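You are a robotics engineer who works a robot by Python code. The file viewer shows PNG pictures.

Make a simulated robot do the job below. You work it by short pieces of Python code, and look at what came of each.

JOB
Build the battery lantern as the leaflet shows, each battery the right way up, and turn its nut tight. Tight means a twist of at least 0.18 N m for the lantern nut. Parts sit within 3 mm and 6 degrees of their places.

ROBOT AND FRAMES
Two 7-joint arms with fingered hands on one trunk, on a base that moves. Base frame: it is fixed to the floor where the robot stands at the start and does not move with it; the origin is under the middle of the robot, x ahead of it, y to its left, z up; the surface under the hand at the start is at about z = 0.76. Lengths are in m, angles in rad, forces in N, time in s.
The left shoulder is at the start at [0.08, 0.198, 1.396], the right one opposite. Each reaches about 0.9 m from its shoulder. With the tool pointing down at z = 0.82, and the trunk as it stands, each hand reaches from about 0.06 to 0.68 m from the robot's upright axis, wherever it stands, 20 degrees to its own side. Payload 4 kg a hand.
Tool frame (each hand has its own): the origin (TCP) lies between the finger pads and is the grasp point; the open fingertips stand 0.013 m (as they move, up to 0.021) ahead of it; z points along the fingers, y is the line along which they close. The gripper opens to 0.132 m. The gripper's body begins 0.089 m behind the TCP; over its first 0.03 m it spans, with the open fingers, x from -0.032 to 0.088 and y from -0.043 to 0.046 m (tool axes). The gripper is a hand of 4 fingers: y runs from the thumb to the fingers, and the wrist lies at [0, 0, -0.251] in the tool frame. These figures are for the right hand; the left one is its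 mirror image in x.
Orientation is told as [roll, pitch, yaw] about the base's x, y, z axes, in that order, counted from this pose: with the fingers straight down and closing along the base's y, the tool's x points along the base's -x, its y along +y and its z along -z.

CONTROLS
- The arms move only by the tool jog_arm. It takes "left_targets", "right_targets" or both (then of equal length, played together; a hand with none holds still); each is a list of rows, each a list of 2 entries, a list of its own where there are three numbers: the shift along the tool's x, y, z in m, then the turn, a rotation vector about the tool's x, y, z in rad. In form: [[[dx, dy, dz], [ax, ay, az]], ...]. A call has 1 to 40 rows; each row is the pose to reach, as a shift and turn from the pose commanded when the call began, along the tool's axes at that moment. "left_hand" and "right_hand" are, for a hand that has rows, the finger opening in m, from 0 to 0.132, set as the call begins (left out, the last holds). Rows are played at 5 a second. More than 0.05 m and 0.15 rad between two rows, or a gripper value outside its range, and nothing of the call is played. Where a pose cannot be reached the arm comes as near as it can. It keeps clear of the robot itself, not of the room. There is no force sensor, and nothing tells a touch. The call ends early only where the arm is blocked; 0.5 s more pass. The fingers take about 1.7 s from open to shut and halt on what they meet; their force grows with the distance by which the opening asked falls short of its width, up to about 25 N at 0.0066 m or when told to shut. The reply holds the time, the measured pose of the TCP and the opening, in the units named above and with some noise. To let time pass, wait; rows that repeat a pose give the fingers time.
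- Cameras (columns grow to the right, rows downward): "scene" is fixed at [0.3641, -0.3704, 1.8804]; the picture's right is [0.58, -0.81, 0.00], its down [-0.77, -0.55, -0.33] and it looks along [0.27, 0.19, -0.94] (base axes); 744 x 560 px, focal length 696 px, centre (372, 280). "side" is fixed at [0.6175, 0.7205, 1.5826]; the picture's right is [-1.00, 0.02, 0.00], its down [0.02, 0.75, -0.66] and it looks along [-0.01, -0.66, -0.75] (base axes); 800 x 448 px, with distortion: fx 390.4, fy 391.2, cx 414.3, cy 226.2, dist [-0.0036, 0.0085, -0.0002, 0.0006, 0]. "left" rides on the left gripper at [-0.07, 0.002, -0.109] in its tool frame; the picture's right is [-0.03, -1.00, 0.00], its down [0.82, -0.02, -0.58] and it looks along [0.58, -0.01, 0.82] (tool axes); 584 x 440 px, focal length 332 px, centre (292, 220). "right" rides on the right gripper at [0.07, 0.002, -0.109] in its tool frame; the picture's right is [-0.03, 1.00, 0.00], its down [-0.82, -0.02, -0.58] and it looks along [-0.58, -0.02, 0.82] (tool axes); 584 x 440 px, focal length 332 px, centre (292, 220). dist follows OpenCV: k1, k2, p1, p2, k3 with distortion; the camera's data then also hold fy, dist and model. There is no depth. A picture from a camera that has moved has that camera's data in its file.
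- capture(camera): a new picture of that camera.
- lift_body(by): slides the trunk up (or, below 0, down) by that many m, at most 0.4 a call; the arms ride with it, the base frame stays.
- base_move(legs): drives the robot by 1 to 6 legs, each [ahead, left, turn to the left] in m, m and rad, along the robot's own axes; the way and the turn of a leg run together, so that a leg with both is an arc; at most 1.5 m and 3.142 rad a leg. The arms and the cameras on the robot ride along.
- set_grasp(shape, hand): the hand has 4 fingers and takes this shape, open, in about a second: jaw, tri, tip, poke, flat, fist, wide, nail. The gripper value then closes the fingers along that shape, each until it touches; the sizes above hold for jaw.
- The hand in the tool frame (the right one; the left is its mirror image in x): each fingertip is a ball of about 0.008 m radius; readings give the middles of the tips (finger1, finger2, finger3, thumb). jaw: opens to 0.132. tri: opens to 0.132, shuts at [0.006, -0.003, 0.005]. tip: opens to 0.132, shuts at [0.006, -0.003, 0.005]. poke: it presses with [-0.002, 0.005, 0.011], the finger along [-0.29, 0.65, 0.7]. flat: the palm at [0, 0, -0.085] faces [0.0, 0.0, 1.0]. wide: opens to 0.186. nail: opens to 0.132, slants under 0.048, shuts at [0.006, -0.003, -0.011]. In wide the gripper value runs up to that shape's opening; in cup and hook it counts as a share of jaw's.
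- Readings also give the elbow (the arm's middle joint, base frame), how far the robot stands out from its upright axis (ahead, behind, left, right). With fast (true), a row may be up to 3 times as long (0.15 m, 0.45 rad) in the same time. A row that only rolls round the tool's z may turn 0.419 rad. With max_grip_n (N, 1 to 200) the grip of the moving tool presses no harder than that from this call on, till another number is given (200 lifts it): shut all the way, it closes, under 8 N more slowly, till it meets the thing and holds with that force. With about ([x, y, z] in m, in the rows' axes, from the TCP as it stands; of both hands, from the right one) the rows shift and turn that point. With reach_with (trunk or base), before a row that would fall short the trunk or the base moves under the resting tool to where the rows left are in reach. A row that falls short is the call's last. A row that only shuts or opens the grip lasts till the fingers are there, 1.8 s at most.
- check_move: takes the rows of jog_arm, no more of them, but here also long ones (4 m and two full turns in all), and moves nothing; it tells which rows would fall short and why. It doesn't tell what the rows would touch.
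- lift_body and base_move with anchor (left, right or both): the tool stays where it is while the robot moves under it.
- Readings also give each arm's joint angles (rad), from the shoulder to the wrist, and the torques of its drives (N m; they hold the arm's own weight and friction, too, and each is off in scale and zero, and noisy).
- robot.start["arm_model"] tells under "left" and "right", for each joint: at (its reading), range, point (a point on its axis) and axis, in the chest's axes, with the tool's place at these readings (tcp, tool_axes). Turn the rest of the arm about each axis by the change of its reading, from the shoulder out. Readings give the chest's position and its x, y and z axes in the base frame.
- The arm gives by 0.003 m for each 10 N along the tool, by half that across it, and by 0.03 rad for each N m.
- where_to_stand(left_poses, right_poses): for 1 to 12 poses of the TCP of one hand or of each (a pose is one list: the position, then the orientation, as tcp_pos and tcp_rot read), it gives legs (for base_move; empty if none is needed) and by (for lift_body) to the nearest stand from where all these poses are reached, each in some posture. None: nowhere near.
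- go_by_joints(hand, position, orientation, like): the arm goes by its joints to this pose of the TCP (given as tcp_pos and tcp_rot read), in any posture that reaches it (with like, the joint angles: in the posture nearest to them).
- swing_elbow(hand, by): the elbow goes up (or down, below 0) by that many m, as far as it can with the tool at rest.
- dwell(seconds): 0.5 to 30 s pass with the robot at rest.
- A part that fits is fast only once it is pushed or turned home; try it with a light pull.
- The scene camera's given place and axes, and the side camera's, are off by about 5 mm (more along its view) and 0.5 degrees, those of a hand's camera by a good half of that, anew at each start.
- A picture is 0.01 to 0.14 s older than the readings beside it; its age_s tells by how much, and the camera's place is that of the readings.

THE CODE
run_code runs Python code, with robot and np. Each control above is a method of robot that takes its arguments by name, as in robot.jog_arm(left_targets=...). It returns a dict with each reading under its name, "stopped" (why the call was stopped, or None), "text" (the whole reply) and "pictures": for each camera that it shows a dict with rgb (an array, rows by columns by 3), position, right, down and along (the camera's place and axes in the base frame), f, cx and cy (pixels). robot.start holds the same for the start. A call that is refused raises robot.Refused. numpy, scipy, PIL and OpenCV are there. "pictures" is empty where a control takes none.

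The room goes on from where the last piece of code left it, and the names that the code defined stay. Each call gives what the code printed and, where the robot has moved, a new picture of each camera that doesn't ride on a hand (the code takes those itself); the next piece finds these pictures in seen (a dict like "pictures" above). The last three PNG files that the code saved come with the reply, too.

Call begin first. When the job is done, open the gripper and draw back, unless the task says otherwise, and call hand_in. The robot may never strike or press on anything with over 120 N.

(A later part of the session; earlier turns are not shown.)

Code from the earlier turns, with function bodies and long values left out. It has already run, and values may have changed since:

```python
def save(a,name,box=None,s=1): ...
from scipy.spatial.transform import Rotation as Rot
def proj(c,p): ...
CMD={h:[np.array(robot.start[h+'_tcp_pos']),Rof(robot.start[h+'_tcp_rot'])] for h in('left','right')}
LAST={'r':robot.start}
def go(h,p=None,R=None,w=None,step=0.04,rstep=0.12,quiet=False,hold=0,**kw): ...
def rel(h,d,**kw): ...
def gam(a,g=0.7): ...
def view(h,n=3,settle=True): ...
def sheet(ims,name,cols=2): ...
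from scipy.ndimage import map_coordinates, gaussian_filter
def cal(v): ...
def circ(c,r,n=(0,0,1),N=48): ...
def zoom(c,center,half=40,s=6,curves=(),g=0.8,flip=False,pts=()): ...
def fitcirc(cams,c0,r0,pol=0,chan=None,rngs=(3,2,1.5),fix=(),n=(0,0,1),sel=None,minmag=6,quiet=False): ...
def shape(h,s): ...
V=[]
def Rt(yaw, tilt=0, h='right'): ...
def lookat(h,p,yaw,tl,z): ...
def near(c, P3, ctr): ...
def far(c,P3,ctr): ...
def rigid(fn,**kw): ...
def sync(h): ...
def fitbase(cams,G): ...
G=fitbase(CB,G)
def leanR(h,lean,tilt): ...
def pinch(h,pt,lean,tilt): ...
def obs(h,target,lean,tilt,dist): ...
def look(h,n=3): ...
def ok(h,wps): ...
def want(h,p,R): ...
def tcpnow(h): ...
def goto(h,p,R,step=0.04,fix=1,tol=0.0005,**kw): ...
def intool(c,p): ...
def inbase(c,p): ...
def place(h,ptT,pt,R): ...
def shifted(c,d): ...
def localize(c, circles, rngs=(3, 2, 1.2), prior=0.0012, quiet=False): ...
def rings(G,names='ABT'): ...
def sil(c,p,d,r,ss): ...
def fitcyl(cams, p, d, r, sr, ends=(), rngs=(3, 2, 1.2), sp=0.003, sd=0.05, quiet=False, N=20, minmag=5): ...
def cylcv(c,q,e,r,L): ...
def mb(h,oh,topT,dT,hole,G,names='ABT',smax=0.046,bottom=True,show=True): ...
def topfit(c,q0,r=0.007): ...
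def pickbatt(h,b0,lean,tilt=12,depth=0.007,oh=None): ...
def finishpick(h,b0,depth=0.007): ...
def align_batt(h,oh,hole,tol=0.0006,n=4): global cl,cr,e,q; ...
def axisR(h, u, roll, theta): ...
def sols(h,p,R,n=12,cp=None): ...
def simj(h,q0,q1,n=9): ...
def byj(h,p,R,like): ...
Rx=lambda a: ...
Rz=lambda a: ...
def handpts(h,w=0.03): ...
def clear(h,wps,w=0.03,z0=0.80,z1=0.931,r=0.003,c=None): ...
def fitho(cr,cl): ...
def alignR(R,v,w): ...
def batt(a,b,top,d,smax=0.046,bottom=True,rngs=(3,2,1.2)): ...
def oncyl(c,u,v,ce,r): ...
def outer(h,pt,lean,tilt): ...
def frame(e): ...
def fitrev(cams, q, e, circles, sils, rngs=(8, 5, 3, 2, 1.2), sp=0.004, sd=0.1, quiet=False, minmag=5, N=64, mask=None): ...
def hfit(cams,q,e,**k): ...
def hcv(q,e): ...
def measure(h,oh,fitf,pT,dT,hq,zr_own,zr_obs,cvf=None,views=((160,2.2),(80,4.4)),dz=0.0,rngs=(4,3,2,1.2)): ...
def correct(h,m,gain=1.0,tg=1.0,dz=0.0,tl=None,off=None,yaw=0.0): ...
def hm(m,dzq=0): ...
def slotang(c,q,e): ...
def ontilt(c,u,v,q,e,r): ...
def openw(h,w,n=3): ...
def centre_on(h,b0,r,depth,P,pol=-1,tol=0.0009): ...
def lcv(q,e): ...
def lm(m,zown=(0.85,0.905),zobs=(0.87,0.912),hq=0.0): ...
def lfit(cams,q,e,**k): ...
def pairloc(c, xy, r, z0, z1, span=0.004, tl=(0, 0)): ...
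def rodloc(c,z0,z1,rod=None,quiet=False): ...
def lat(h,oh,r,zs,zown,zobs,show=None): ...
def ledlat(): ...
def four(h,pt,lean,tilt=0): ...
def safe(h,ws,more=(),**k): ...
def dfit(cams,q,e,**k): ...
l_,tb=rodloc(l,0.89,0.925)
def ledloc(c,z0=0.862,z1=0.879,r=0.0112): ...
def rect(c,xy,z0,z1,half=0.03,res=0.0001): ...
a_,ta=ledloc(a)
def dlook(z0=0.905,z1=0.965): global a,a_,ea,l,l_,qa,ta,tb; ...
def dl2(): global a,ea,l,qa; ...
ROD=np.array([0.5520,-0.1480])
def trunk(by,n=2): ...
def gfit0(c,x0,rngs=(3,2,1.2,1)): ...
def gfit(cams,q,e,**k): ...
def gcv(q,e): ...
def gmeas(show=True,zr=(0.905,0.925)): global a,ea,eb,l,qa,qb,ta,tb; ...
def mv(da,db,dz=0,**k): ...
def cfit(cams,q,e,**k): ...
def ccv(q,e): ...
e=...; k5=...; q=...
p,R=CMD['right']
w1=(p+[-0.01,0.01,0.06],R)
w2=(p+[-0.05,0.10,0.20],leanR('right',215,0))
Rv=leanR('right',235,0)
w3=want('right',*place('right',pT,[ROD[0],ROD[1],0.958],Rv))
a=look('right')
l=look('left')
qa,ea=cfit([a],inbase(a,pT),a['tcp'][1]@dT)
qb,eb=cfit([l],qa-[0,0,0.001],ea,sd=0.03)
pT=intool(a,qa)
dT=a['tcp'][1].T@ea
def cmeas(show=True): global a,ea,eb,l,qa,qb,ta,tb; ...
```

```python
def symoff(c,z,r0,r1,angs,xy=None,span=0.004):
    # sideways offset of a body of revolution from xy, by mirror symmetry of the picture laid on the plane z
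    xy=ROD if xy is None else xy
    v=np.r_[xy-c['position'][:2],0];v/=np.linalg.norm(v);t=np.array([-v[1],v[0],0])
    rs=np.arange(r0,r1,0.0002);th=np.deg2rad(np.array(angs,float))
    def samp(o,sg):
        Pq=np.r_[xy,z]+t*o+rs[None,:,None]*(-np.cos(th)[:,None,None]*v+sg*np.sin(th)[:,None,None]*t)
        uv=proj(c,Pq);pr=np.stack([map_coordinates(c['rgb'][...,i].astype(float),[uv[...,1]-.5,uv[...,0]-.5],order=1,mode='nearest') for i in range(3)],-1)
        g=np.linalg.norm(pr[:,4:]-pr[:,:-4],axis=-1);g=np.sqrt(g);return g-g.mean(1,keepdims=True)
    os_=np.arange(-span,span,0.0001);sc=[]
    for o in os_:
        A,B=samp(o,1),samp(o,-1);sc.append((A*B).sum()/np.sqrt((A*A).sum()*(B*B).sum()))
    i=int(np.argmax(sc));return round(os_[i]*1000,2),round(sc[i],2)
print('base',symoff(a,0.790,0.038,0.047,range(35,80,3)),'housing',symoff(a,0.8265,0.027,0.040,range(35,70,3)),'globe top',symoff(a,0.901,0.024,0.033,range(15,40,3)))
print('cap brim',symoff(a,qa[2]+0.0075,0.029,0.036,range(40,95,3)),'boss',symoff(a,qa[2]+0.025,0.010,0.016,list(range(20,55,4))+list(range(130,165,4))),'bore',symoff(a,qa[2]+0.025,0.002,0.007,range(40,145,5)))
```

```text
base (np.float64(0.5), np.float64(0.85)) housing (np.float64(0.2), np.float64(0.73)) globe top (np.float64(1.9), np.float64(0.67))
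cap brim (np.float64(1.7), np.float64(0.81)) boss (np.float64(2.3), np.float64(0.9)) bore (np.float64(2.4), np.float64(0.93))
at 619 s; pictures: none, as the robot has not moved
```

```python
def tiltfix(h,pt,tl):
    dR=Rot.from_rotvec(np.cross(np.r_[tl,1],[0,0,1])).as_matrix();p,R=CMD[h];w=p+R@pt
    return w-dR@R@pt,dR@R
p,R=tiltfix('right',pT+dT*0.008,ta[:2]*0.025)
go('right',p-ta*0.0013,R,step=0.002,rstep=0.01,quiet=True)
def csym():
    print('base',*symoff(a,0.790,0.038,0.047,range(35,80,3)),'housing',*symoff(a,0.8265,0.027,0.040,range(35,70,3)),'| cap brim',*symoff(a,qa[2]+0.0075,0.029,0.036,range(40,95,3)),'boss',*symoff(a,qa[2]+0.025,0.010,0.016,list(range(20,55,4))+list(range(130,165,4))),'bore',*symoff(a,qa[2]+0.025,0.002,0.007,range(40,145,5)))
cmeas();csym()
```

```text
z 0.9353 tilt [-0.004  0.014] intool [ 0.0173 -0.0017  0.0269] tq [1.58, 6.79, 9.92, 9.32, -0.12, -0.09, -0.1]
 own ta: cap -1.05 base -1.14 -0.81 | own tb: cap 0.25 base 1.56 0.75
 obs tb: cap -1.10 (r 32.54) globe -0.97 (r 28.94) rod -0.75
base -0.8 0.76 housing -1.1 0.67 | cap brim -1.1 0.89 boss -0.9 0.96 bore -0.9 0.93
at 620 s; pictures: scene, side, a.png
```

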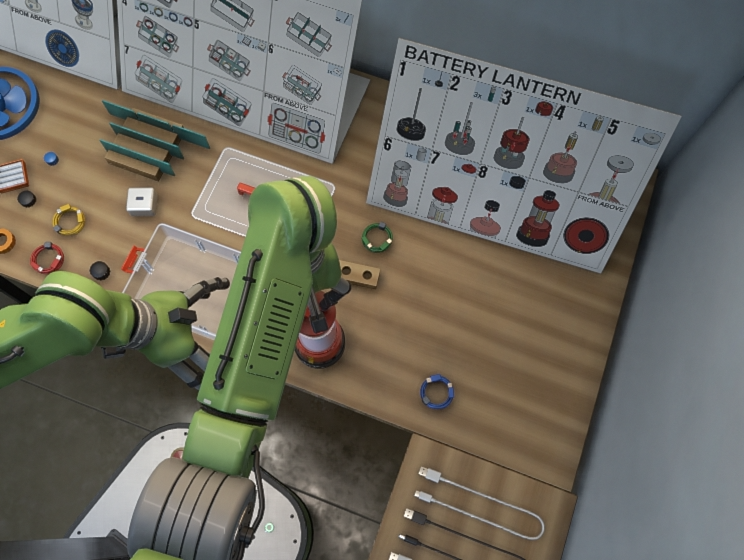

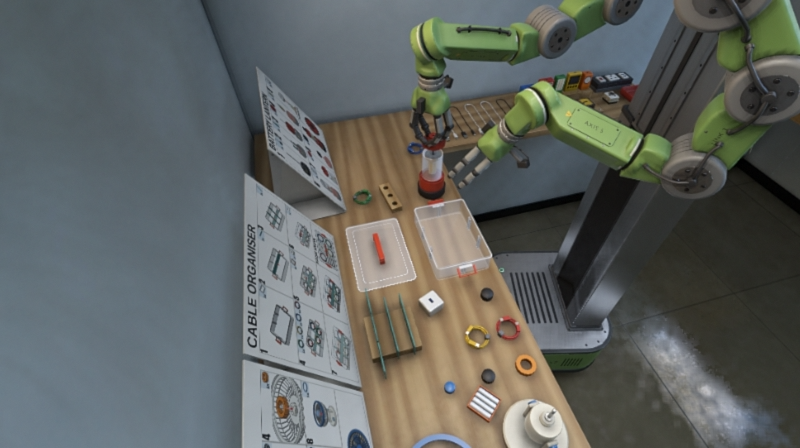

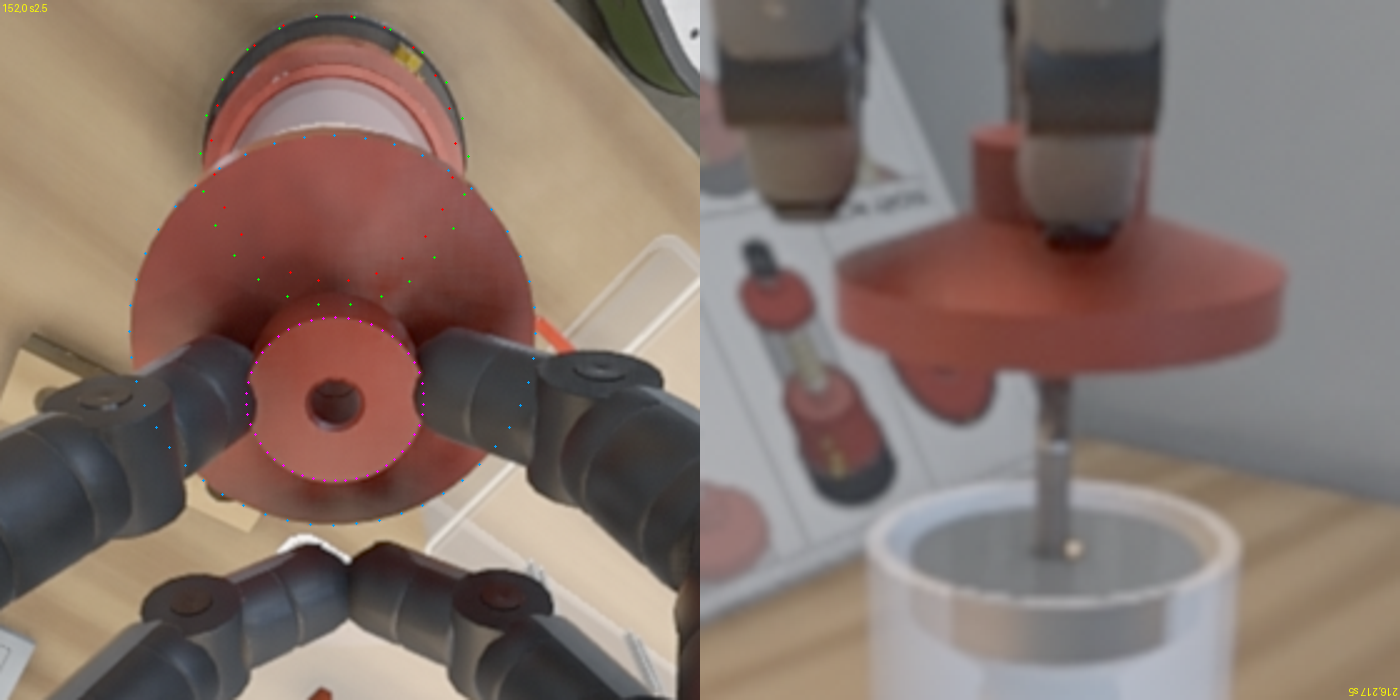

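```python
mv(0,0.2,-0.009,step=0.0012)
cmeas();csym()
```

```text
z 0.9274 tilt [-0.004  0.017] intool [ 0.0173 -0.0016  0.0269] tq [1.36, 6.95, 10.2, 9.34, -0.08, -0.07, -0.06]
 own ta: cap -1.57 base -0.81 -0.94 | own tb: cap 0.29 base 0.65 0.01
 obs tb: cap -0.76 (r 32.41) globe -1.02 (r 28.94) rod -0.84
base -1.0 0.77 housing -1.3 0.64 | cap brim -1.6 0.88 boss -1.4 0.97 bore -1.5 0.93
at 623 s; pictures: scene, side, a.png
```

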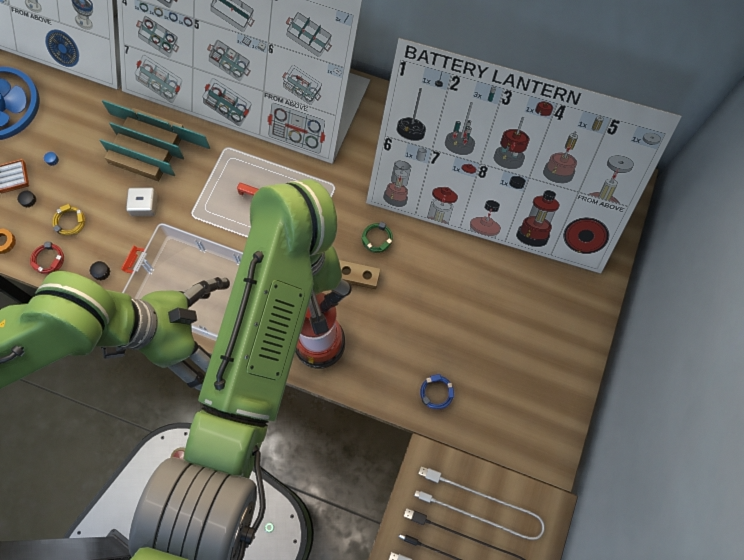

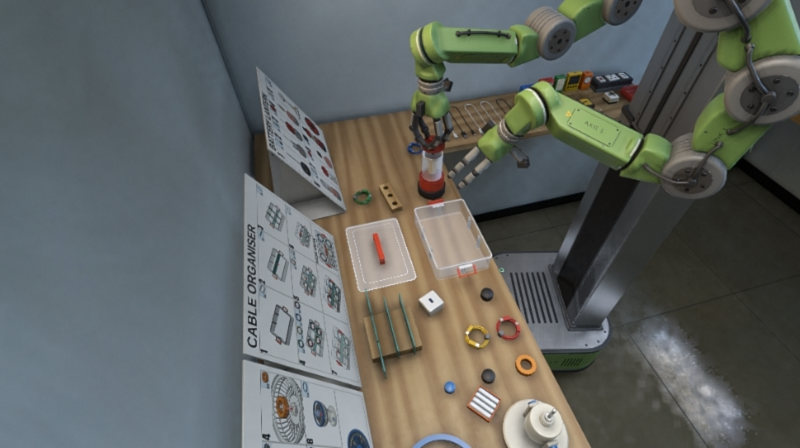

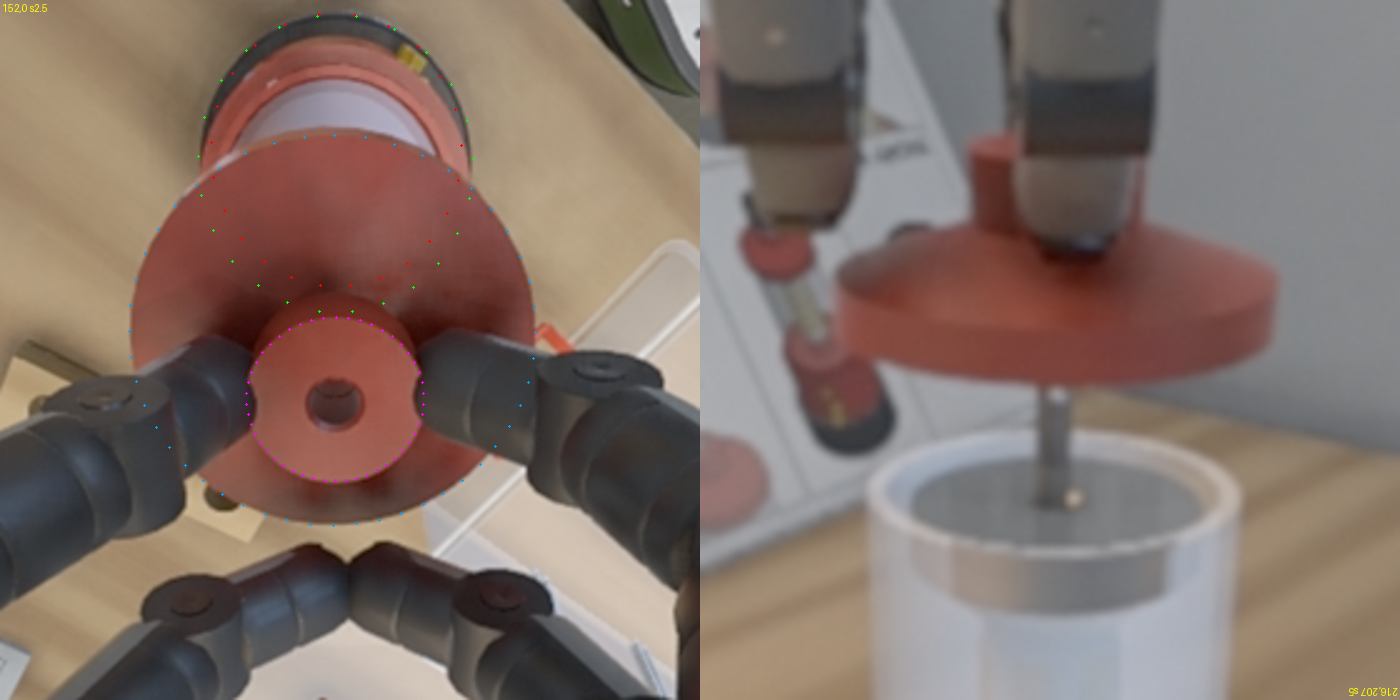

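```python
mv(0.2,0.0,-0.005,step=0.0012)
cmeas(False);csym()
rel('right',[0,0,-0.006],step=0.0012,quiet=True)
cmeas();csym()
```

```text
z 0.9228 tilt [0.    0.015] intool [ 0.0173 -0.0017  0.0269] tq [1.52, 6.92, 9.74, 9.27, -0.15, -0.09, -0.02]
 own ta: cap -0.03 base -0.33 0.08 | own tb: cap 1.50 base 1.79 1.15
 obs tb: cap -0.95 (r 32.25) globe -0.99 (r 28.93) rod -0.86
base 0.1 0.88 housing -0.1 0.72 | cap brim -0.1 0.89 boss -0.0 0.95 bore -0.0 0.95
z 0.9164 tilt [0.002 0.015] intool [ 0.0173 -0.0017  0.0269] tq [1.33, 7.1, 10.0, 9.35, -0.1, -0.04, -0.12]
 own ta: cap -0.57 base -0.31 -0.15 | own tb: cap 0.05 base 0.49 -0.21
 obs tb: cap -0.22 (r 32.85) globe -0.99 (r 28.94) rod -1.01
base -0.2 0.78 housing -0.4 0.62 | cap brim -0.6 0.85 boss -0.5 0.97 bore -0.5 0.94
at 627 s; pictures: scene, side, a.png
```

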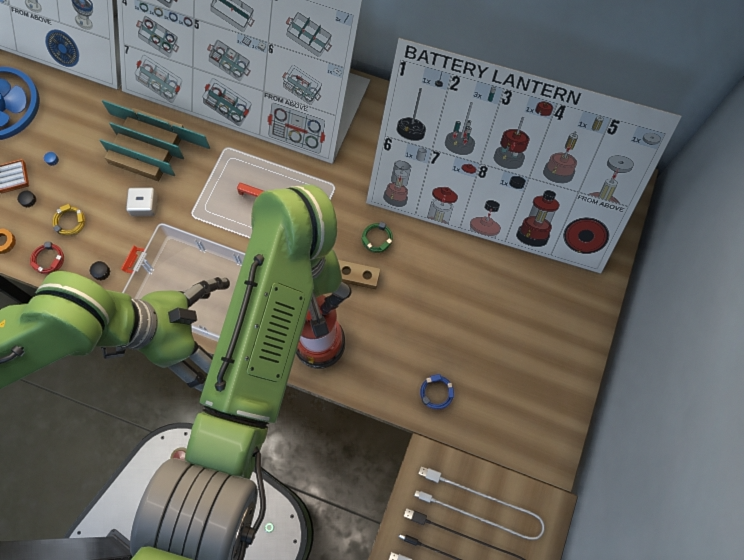

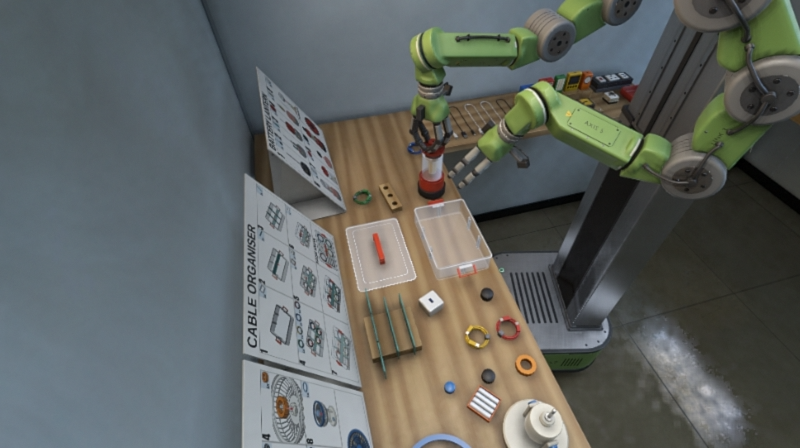

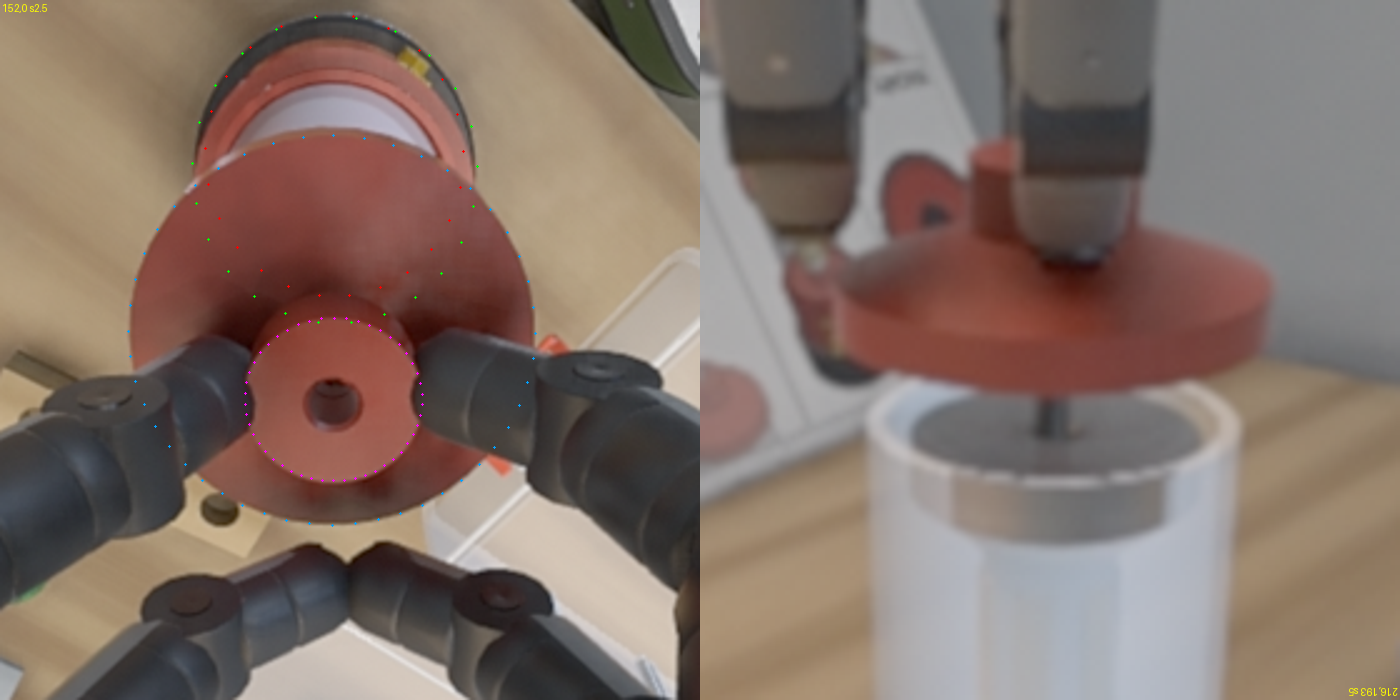

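```python
rel('right',[0,0,-0.012],step=0.0015,quiet=True)
cmeas(False);csym()
rel('right',[0,0,-0.004],step=0.001,quiet=True)
cmeas();csym()
```

```text
z 0.905 tilt [0.015 0.032] intool [ 0.0181 -0.0018  0.0267] tq [1.43, 6.92, 9.46, 9.29, -0.1, -0.02, -0.13]
 own ta: cap -0.81 base -0.91 -0.56 | own tb: cap -0.39 base 0.69 -0.10
 obs tb: cap -0.70 (r 32.98) globe -0.93 (r 28.93) rod nan
base -0.7 0.73 housing -1.0 0.63 | cap brim -0.8 0.89 boss -0.8 0.96 bore -0.8 0.9
z 0.9014 tilt [0.032 0.014] intool [ 0.018  -0.0017  0.0268] tq [1.67, 6.75, 10.01, 9.13, -0.43, -0.15, -0.1]
 own ta: cap -1.69 base -0.86 -0.73 | own tb: cap -0.12 base 0.81 0.11
 obs tb: cap -1.38 (r 32.44) globe -1.00 (r 28.92) rod nan
base -0.7 0.74 housing -1.0 0.54 | cap brim -1.5 0.89 boss -1.5 0.94 bore -2.1 0.69
at 631 s; pictures: scene, side, a.png
```

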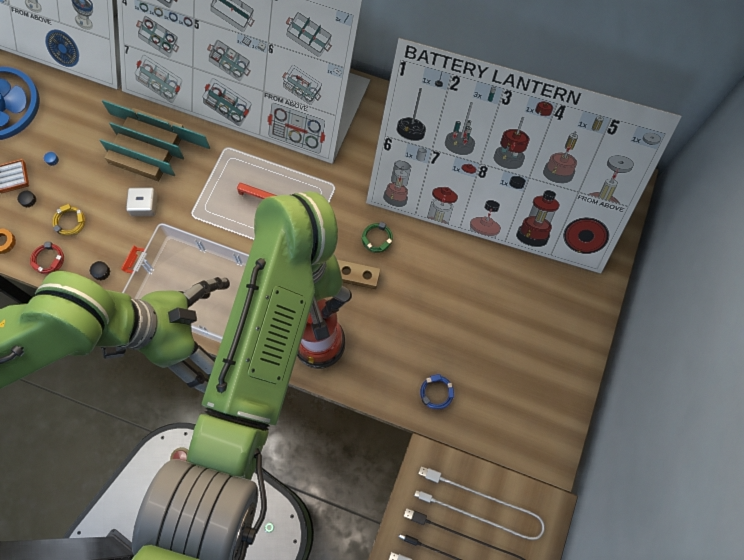

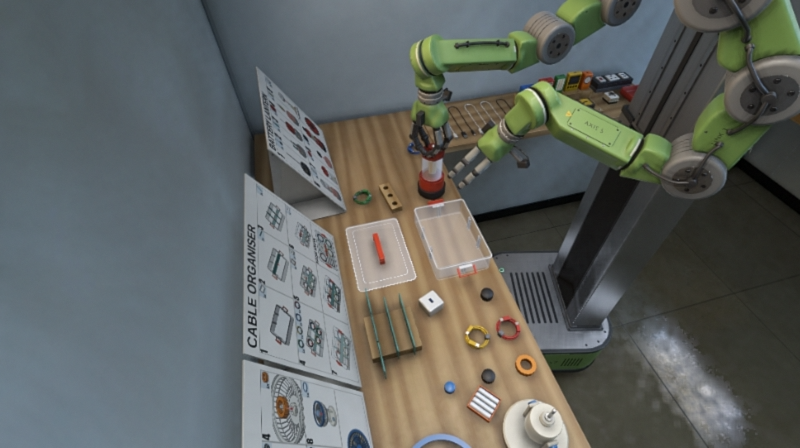

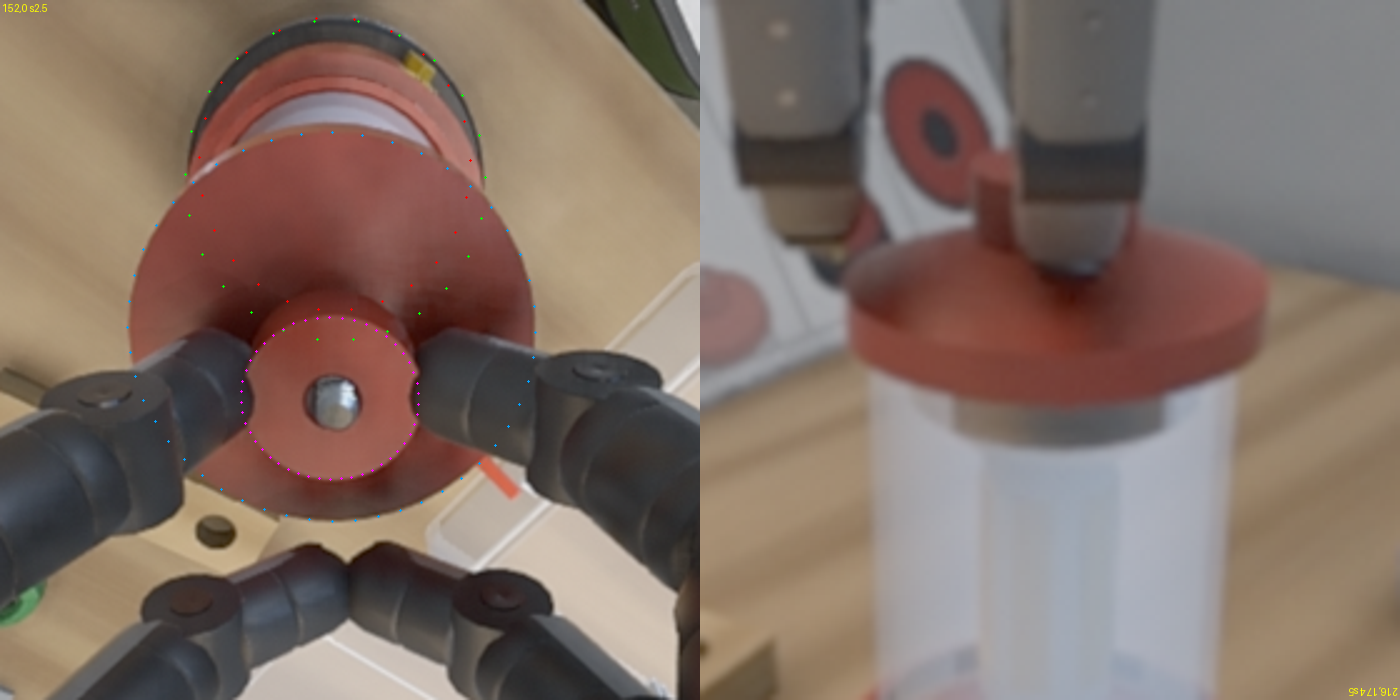

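```python
mv(0.6,0.3,0,step=0.001)
rel('right',[0,0,-0.003],step=0.001,quiet=True)
cmeas();csym()
```

```text
z 0.8983 tilt [0.    0.026] intool [ 0.0174 -0.0019  0.0267] tq [1.61, 6.92, 9.75, 9.42, -0.15, -0.01, -0.09]
 own ta: cap -0.48 base -1.29 -0.58 | own tb: cap 0.69 base 1.28 0.40
 obs tb: cap -0.29 (r 32.52) globe -0.91 (r 28.95) rod nan
base -0.6 0.75 housing -0.7 0.69 | cap brim -0.5 0.85 boss -0.5 0.92 bore -0.7 0.75
at 633 s; pictures: scene, side, a.png
```

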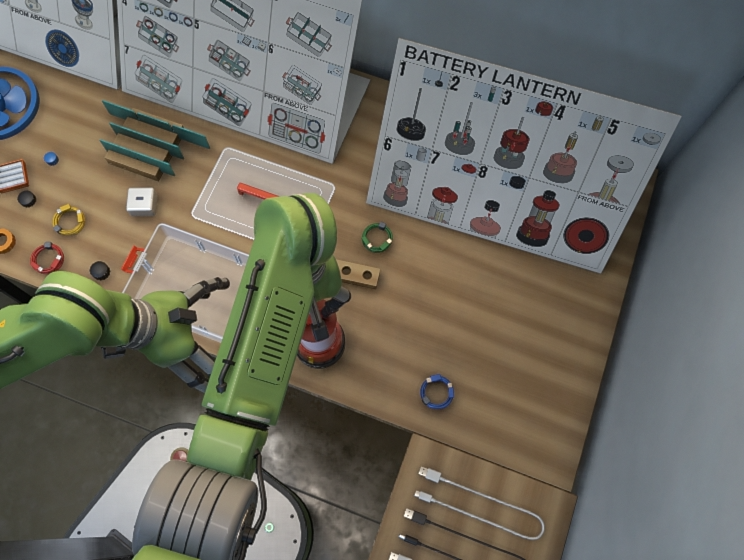

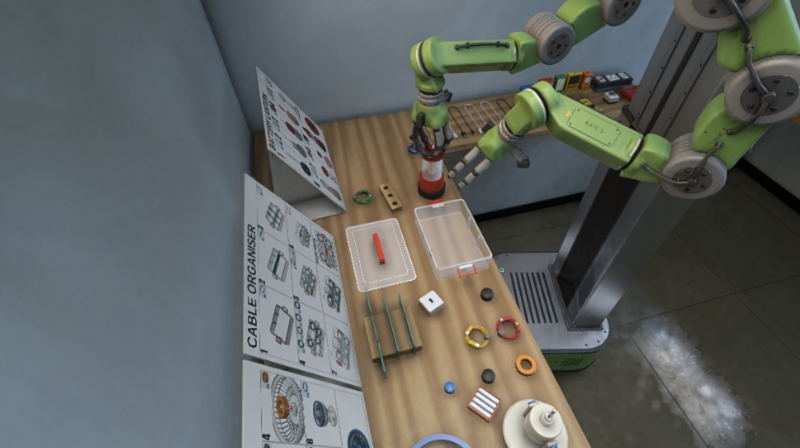

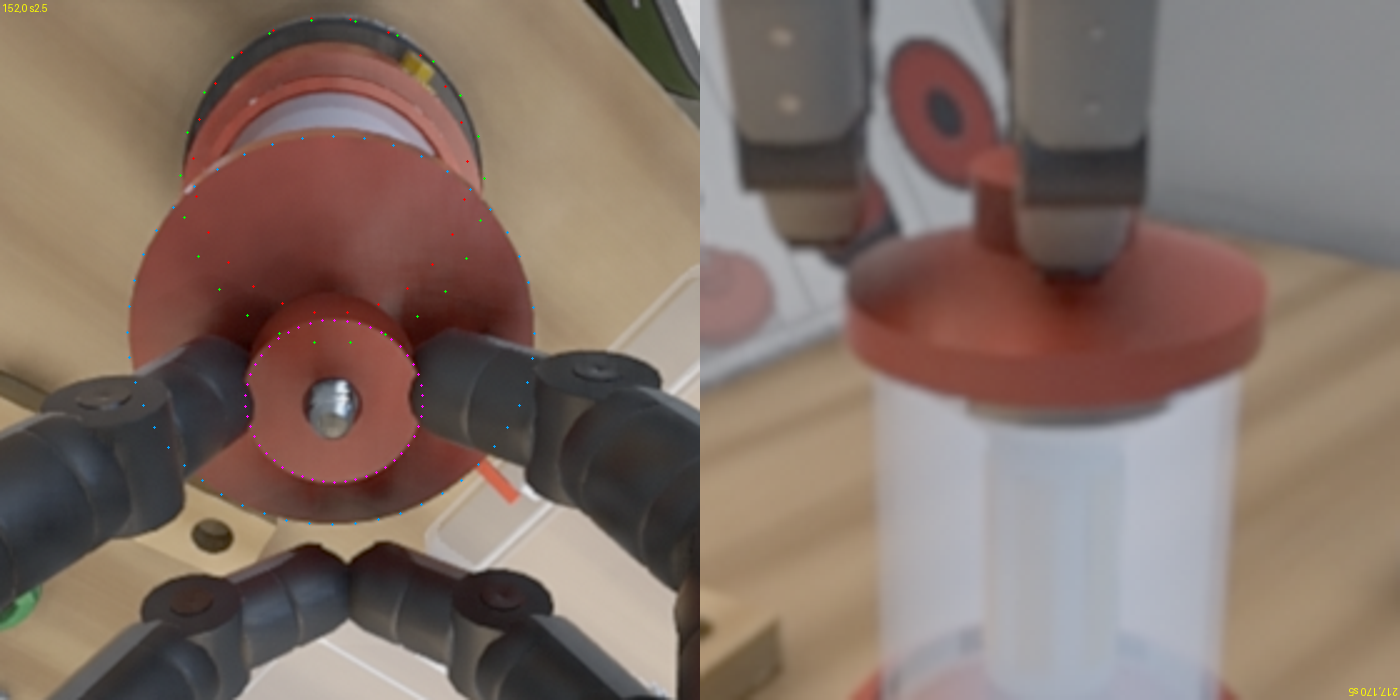

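```python
for i in range(3):
    rel('right',[0,0,-0.0013],step=0.001,quiet=True)
    cmeas(i==2)
    tq=np.array(LAST['r']['right_joint torques'])
    if tq[3]<8.6 or intool(a,qa)[2]<0.0260: cmeas();break
```

```text
z 0.8962 tilt [-0.006  0.017] intool [ 0.0172 -0.0018  0.0269] tq [1.24, 6.65, 9.24, 9.36, 0.07, 0.27, -0.05]
 own ta: cap 0.02 base -0.49 0.03 | own tb: cap 1.64 base 1.64 0.83
 obs tb: cap 0.21 (r 32.56) globe -0.59 (r 28.96) rod nan
z 0.8963 tilt [-0.005  0.017] intool [ 0.0172 -0.0018  0.0266] tq [1.34, 5.76, 8.27, 7.12, -0.12, 0.22, -0.09]
 own ta: cap -0.17 base -0.58 0.01 | own tb: cap 1.58 base 1.41 0.85
 obs tb: cap 0.94 (r 32.59) globe 0.22 (r 28.96) rod nan
z 0.8963 tilt [-0.002  0.013] intool [ 0.0172 -0.0018  0.0266] tq [1.56, 5.4, 8.02, 7.42, -0.08, 0.2, -0.08]
 own ta: cap -0.20 base -0.41 -0.01 | own tb: cap 1.61 base 1.49 0.90
 obs tb: cap 0.95 (r 32.58) globe 0.25 (r 28.99) rod nan
at 635 s; pictures: scene, side, a.png
```

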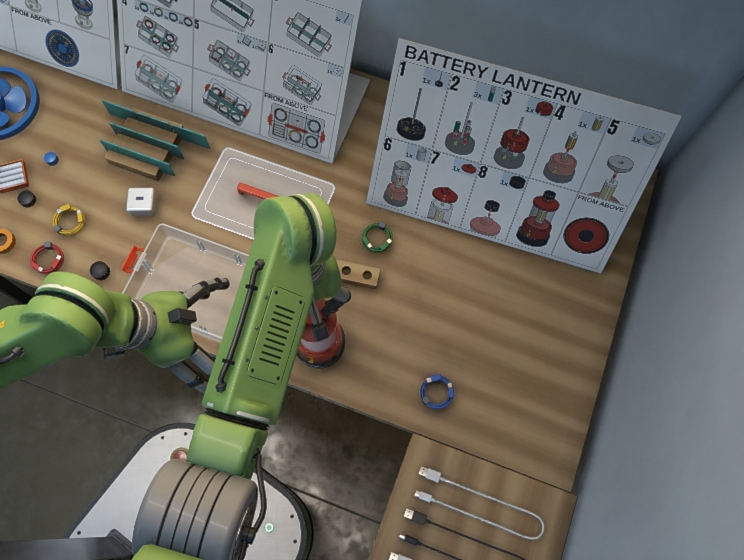

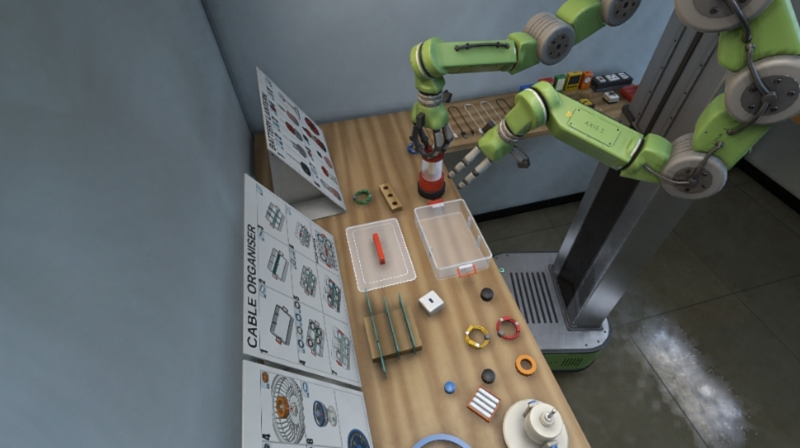

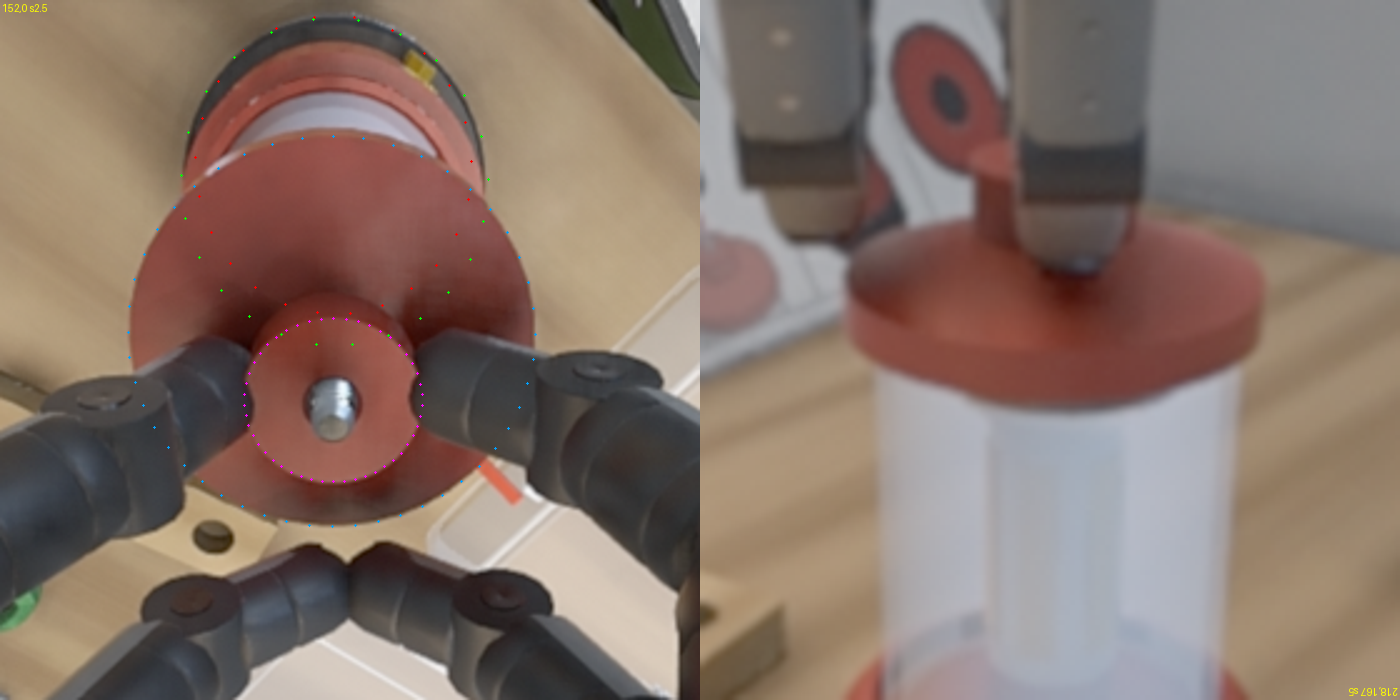

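```python
rel('right',[0,0,0.0008],quiet=True)
openw('right',0.045)
rel('right',[0,0,0.07],step=0.015,quiet=True)
a=look('right');l=look('left')
qa,ea=cfit([a],np.r_[ROD,0.896],[0,0,1]);qb,eb=cfit([l],np.r_[ROD,0.896],[0,0,1])
print('rod',[np.round(np.array(pairloc(c_,ROD,0.003,0.923,0.929)[:2])*1000,2) for c_ in (a,l)])
im,s,zs=rect(l,ROD,0.88,0.95,half=0.035);im2=gam(np.clip(im,0,255),0.6);im2[::6,len(s)//2]=[255,0,0];im2[::100,::10]=[0,255,0]
sheet([zoom(a,qa+ea*0.02,70,5,g=0.7),im2[:700,:700]],'a.png')
```

```text
right w 0.045 [[0.0175, 0.0295, 0.0046], [-0.0183, 0.0301, 0.0044], [-0.0177, -0.03, 0.0049], [0.018, -0.0315, 0.0056]]
open [ 0.0295  0.0301 -0.03   -0.0315]
rev [ 553.46 -147.69  895.86] [0.004 0.001 1.   ] n 162 med 0.15
rev [ 553.27 -148.37  896.48] [-0.008  0.004  1.   ] n 188 med 0.15
rod [array([-0.8 ,  2.84]), array([1.17, 2.7 ])]
at 640 s; pictures: scene, side, a.png
```

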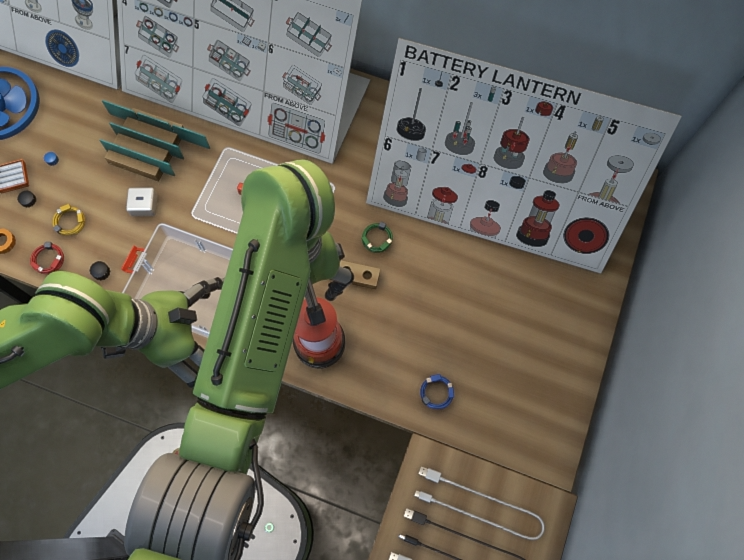

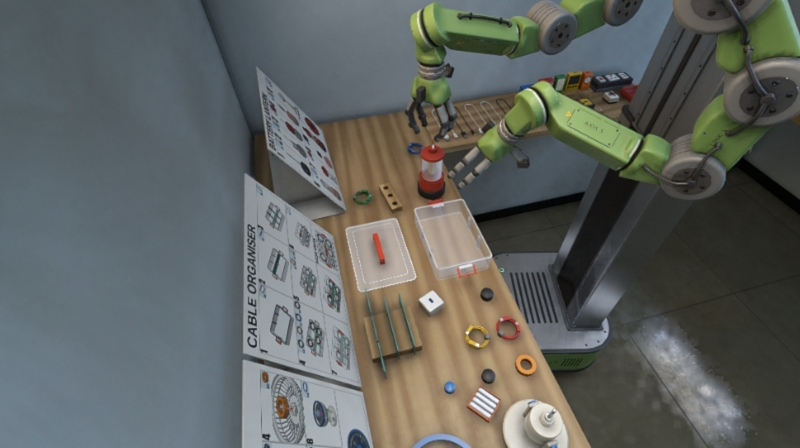

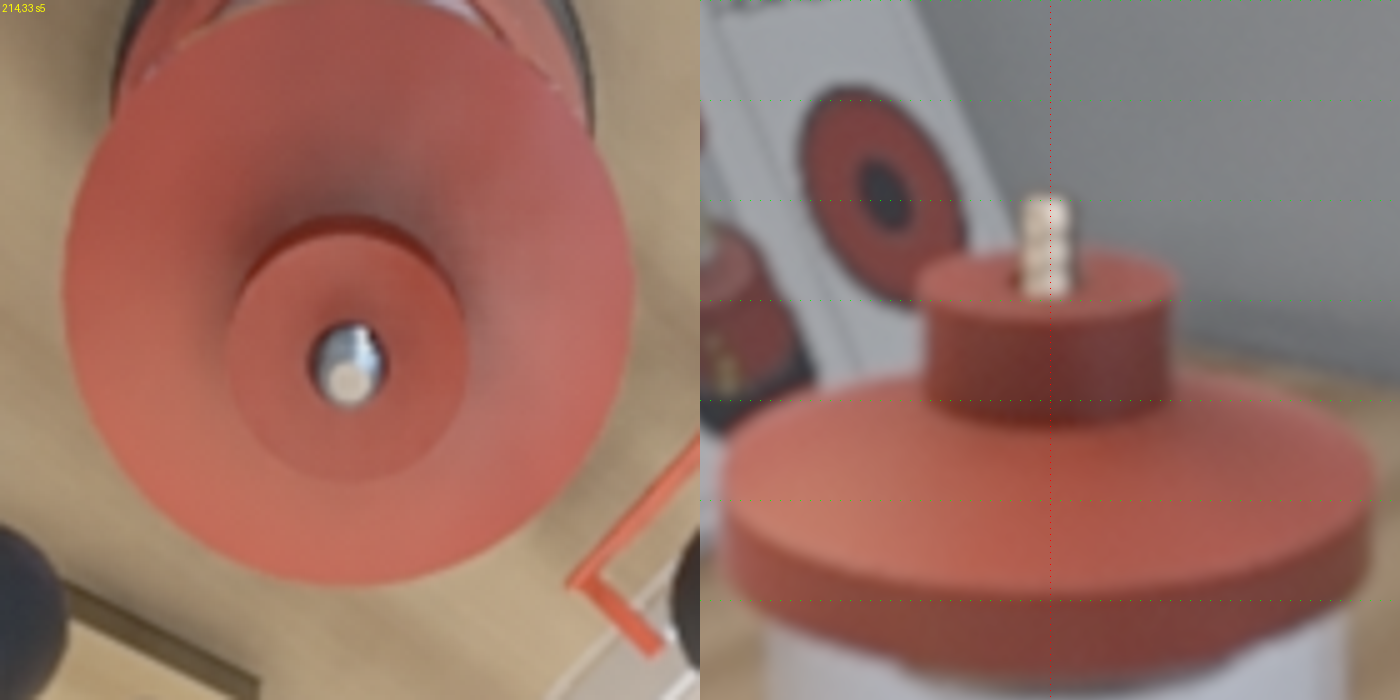

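```python
ROD=np.array([0.5533,-0.1480]);G['c']=np.r_[ROD,G['c'][2:]] if len(G['c'])>2 else ROD.copy()
orr=obs('right',np.r_[ROD,0.915],245,30,0.27);print(orr[0])
w1=(CMD['right'][0]+[-0.02,-0.07,0.01],CMD['right'][1])
print(clear('right',[w1,orr],w=0.045,r=0.035))
safe('right',[w1,orr],quiet=True)
nutA=np.array([0.4358,0.2252,0.774])
w1=(CMD['left'][0]+[-0.02,0.05,0.04],CMD['left'][1]);w2=four('left',[nutA[0],nutA[1],0.93],107);w3=four('left',[nutA[0],nutA[1],0.85],107)
print(ok('left',[w1,w2,w3,four('left',[nutA[0],nutA[1],0.768],107)]))
safe('left',[w1,w2,w3],w=0.05)
n1=look('left');print(LAST['r']['left_joint angles'],LAST['r']['left_elbow'])
save(gam(n1['rgb'],0.7),'a.png',s=1.6)
print([ (j['range'],j['at']) for j in robot.start['arm_model']['left']['joints']] if 'joints' in robot.start['arm_model']['left'] else robot.start['arm_model']['left'])
```

```text
[ 0.4964 -0.2652  0.969 ]
[50, 57]
NOTE ["stopped in row 6 (right hand): the arm was blocked (arm near the robot's body); the commanded pose is now the measured one"]
STOPPED stopped in row 6 (right hand): the arm was blocked (arm near the robot's body); the commanded pose is now the measured one
right t 642.2 pos [ 0.5228 -0.2312  0.9864] rot [ 0.023 -0.221  1.031] w 0.045 err mm [26.4 34.  17.4] rerr [-0.257  0.161 -0.094] stop stopped in row 6 (right hand): the arm was blocked (arm near the robot's body); the commanded pose is now the measured one
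Traceback (most recent call last):
  File "code146", line 5, in <module>
    safe('right',[w1,orr],quiet=True)
    ~~~~^^^^^^^^^^^^^^^^^^^^^^^^^^^^^
  File "code98", line 8, in safe
    return path(h,ws,**k)
  File "code3", line 42, in path
    return play(h,rows_for(h,wps,step,rstep),w,quiet,**kw)
  File "code20", line 17, in play
    print('STOPPED',r['stopped']); status(h); CMD[h]=list(meas(h,r)); raise RuntimeError('move ended short')
                                                                      ^^^^^^^^^^^^^^^^^^^^^^^^^^^^^^^^^^^^^^
RuntimeError: move ended short
at 642 s; pictures: scene, side
```

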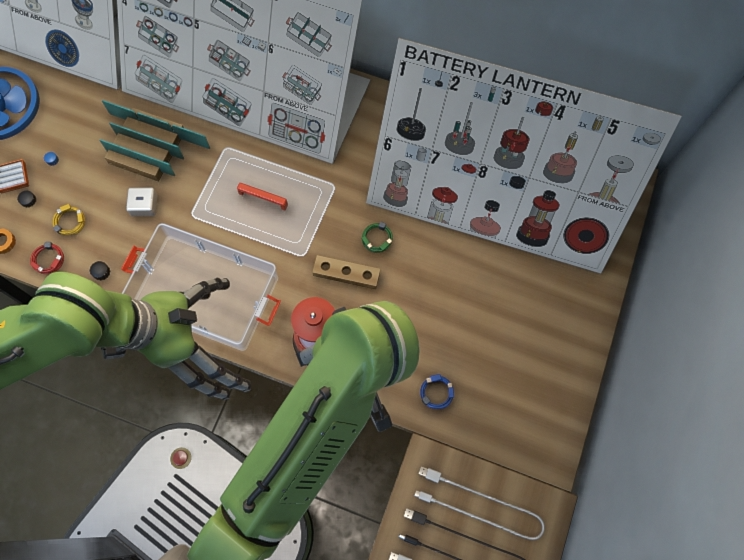

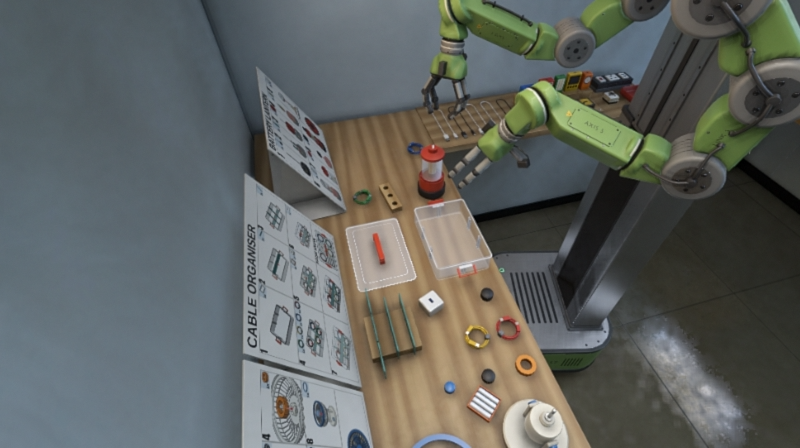

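```python
sync('right')
r=LAST['r'];print(r['right_joint angles'],r['right_joint torques'],r['right_elbow'],r['chest position'],r['left_elbow'])
print(robot.start['arm_model']['right'])
print(r['text'])
```

```text
right t 642.7 pos [ 0.5221 -0.2307  0.9865] rot [ 0.023 -0.221  1.031] w 0.045 err mm [ 0.8 -0.2 -0.1] rerr [-0.     0.001  0.001] stop None
[0.012, -0.661, 1.283, 1.349, 1.11, -2.382, -1.644] [1.4, 3.67, 8.65, 9.12, 0.16, 0.28, -0.07] [0.2009, -0.2756, 1.148] [0.0995, -0.0804, 1.3955] [0.092, 0.1708, 1.1115]
{'at': [0.6271, -0.7182, 1.48562, 1.27339, 1.92073, 2.78171, -0.27733], 'range': [[-1.8675, 1.8675], [-1.15192, 2.16421], [-0.45379, 1.65806], [0.03491, 2.56563], [-2.86234, 2.86234], [-2.86234, 2.86234], [-3.00197, 3.00197]], 'point': [[0.0771, -0.1962, 0.1005], [0.0773, -0.1963, 0.0005], [-0.0119, -0.1316, -0.1262], [0.1037, -0.2153, -0.2218], [0.1873, -0.2759, -0.2095], [0.3369, -0.3844, -0.1151], [0.3372, -0.3845, -0.1851]], 'axis': [[0.0019, -0.0009, -1.0], [-0.5868, -0.8097, -0.0004], [-0.5868, -0.8097, -0.0004], [-0.5868, -0.8097, -0.0004], [0.721, -0.5228, 0.4547], [0.8346, -0.2379, -0.4969], [0.0037, -0.0008, -1.0]], 'slides': [False, False, False, False, False, False, False], 'tcp': [0.3379, -0.3846, -0.3665], 'tool_axes': [[-1.0, 0.0005, -0.0037], [0.0005, 1.0, -0.0008], [0.0037, -0.0008, -1.0]]}
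t: 642.7
left_tcp_pos: [0.4518, -0.0659, 0.9301]
left_tcp_rot: [0.001, 0.522, 2.448]
left_width: 0.1316
left_shape: jaw
left_fingertips: [[-0.0183, 0.0739, 0.0046], [0.0182, 0.0733, 0.0048], [0.0178, -0.0743, 0.0044], [-0.0175, -0.0748, 0.0055]]
left_joint angles: [-0.534, -0.834, 0.761, 1.878, 0.531, -1.532, -1.283]
left_joint torques: [-0.3, 0.65, 6.9, 5.93, 0.05, 0.43, -0.04]
left_elbow: [0.092, 0.1708, 1.1115]
right_tcp_pos: [0.5221, -0.2307, 0.9865]
right_tcp_rot: [0.023, -0.221, 1.031]
right_width: 0.045
right_shape: jaw
right_fingertips: [[0.0175, 0.0295, 0.0046], [-0.0183, 0.0301, 0.0044], [-0.0177, -0.03, 0.0049], [0.018, -0.0315, 0.0056]]
right_joint angles: [0.012, -0.661, 1.283, 1.349, 1.11, -2.382, -1.644]
right_joint torques: [1.4, 3.67, 8.65, 9.12, 0.16, 0.28, -0.07]
right_elbow: [0.2009, -0.2756, 1.148]
trunk travel left (down, up): [-0.804, 0.036]
robot x, y, heading: [0.1006, -0.0796, 0.001]
stands out: [0.49, 0.275, 0.34, 0.275]
chest position: [0.0995, -0.0804, 1.3955]
chest axes: [[1.0, 0.0001, -0.0006], [-0.0001, 1.0, 0.0002], [0.0006, -0.0002, 1.0]]
at 643 s; pictures: scene, side
```

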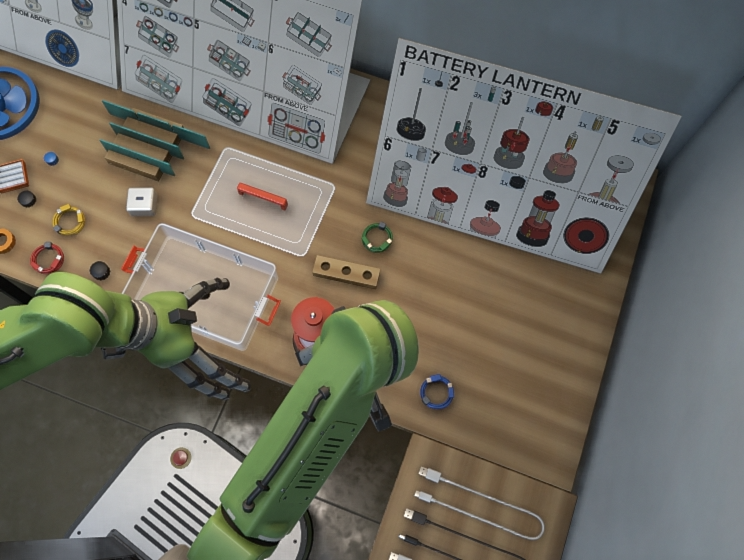

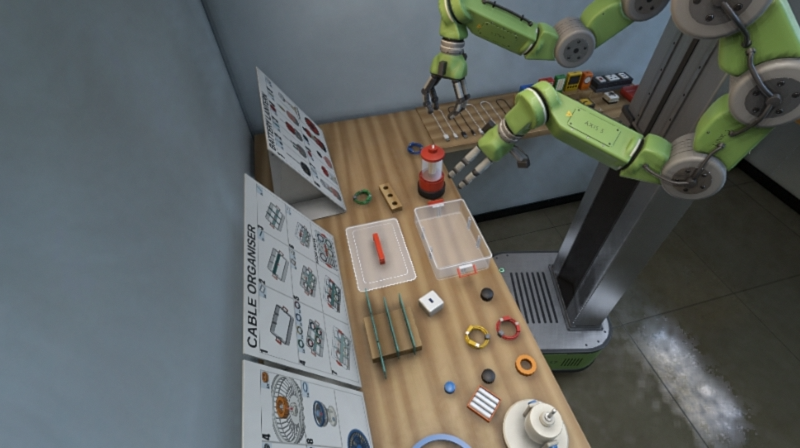

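```python
safe('right',[orr],step=0.012,rstep=0.04)
r=LAST['r'];print(r['right_joint angles'],r['right_joint torques'],r['right_elbow'])
nutA=np.array([0.4358,0.2252,0.774])
w1=(CMD['left'][0]+[-0.02,0.05,0.04],CMD['left'][1]);w2=four('left',[nutA[0],nutA[1],0.93],107);w3=four('left',[nutA[0],nutA[1],0.85],107)
print(ok('left',[w1,w2,w3,four('left',[nutA[0],nutA[1],0.768],107)]))
```

```text
right t 645.2 pos [ 0.4987 -0.2662  0.9684] rot [-0.001 -0.526  1.134] w 0.045 err mm [ 2.3 -1.  -0.6] rerr [ 0.002 -0.002 -0.001] stop None
[0.37, -0.716, 1.082, 1.538, 1.384, -2.302, -2.07] [0.68, 2.68, 8.31, 8.98, 0.5, 0.7, 0.01] [0.1636, -0.2741, 1.1197]
True
at 645 s; pictures: scene, side
```

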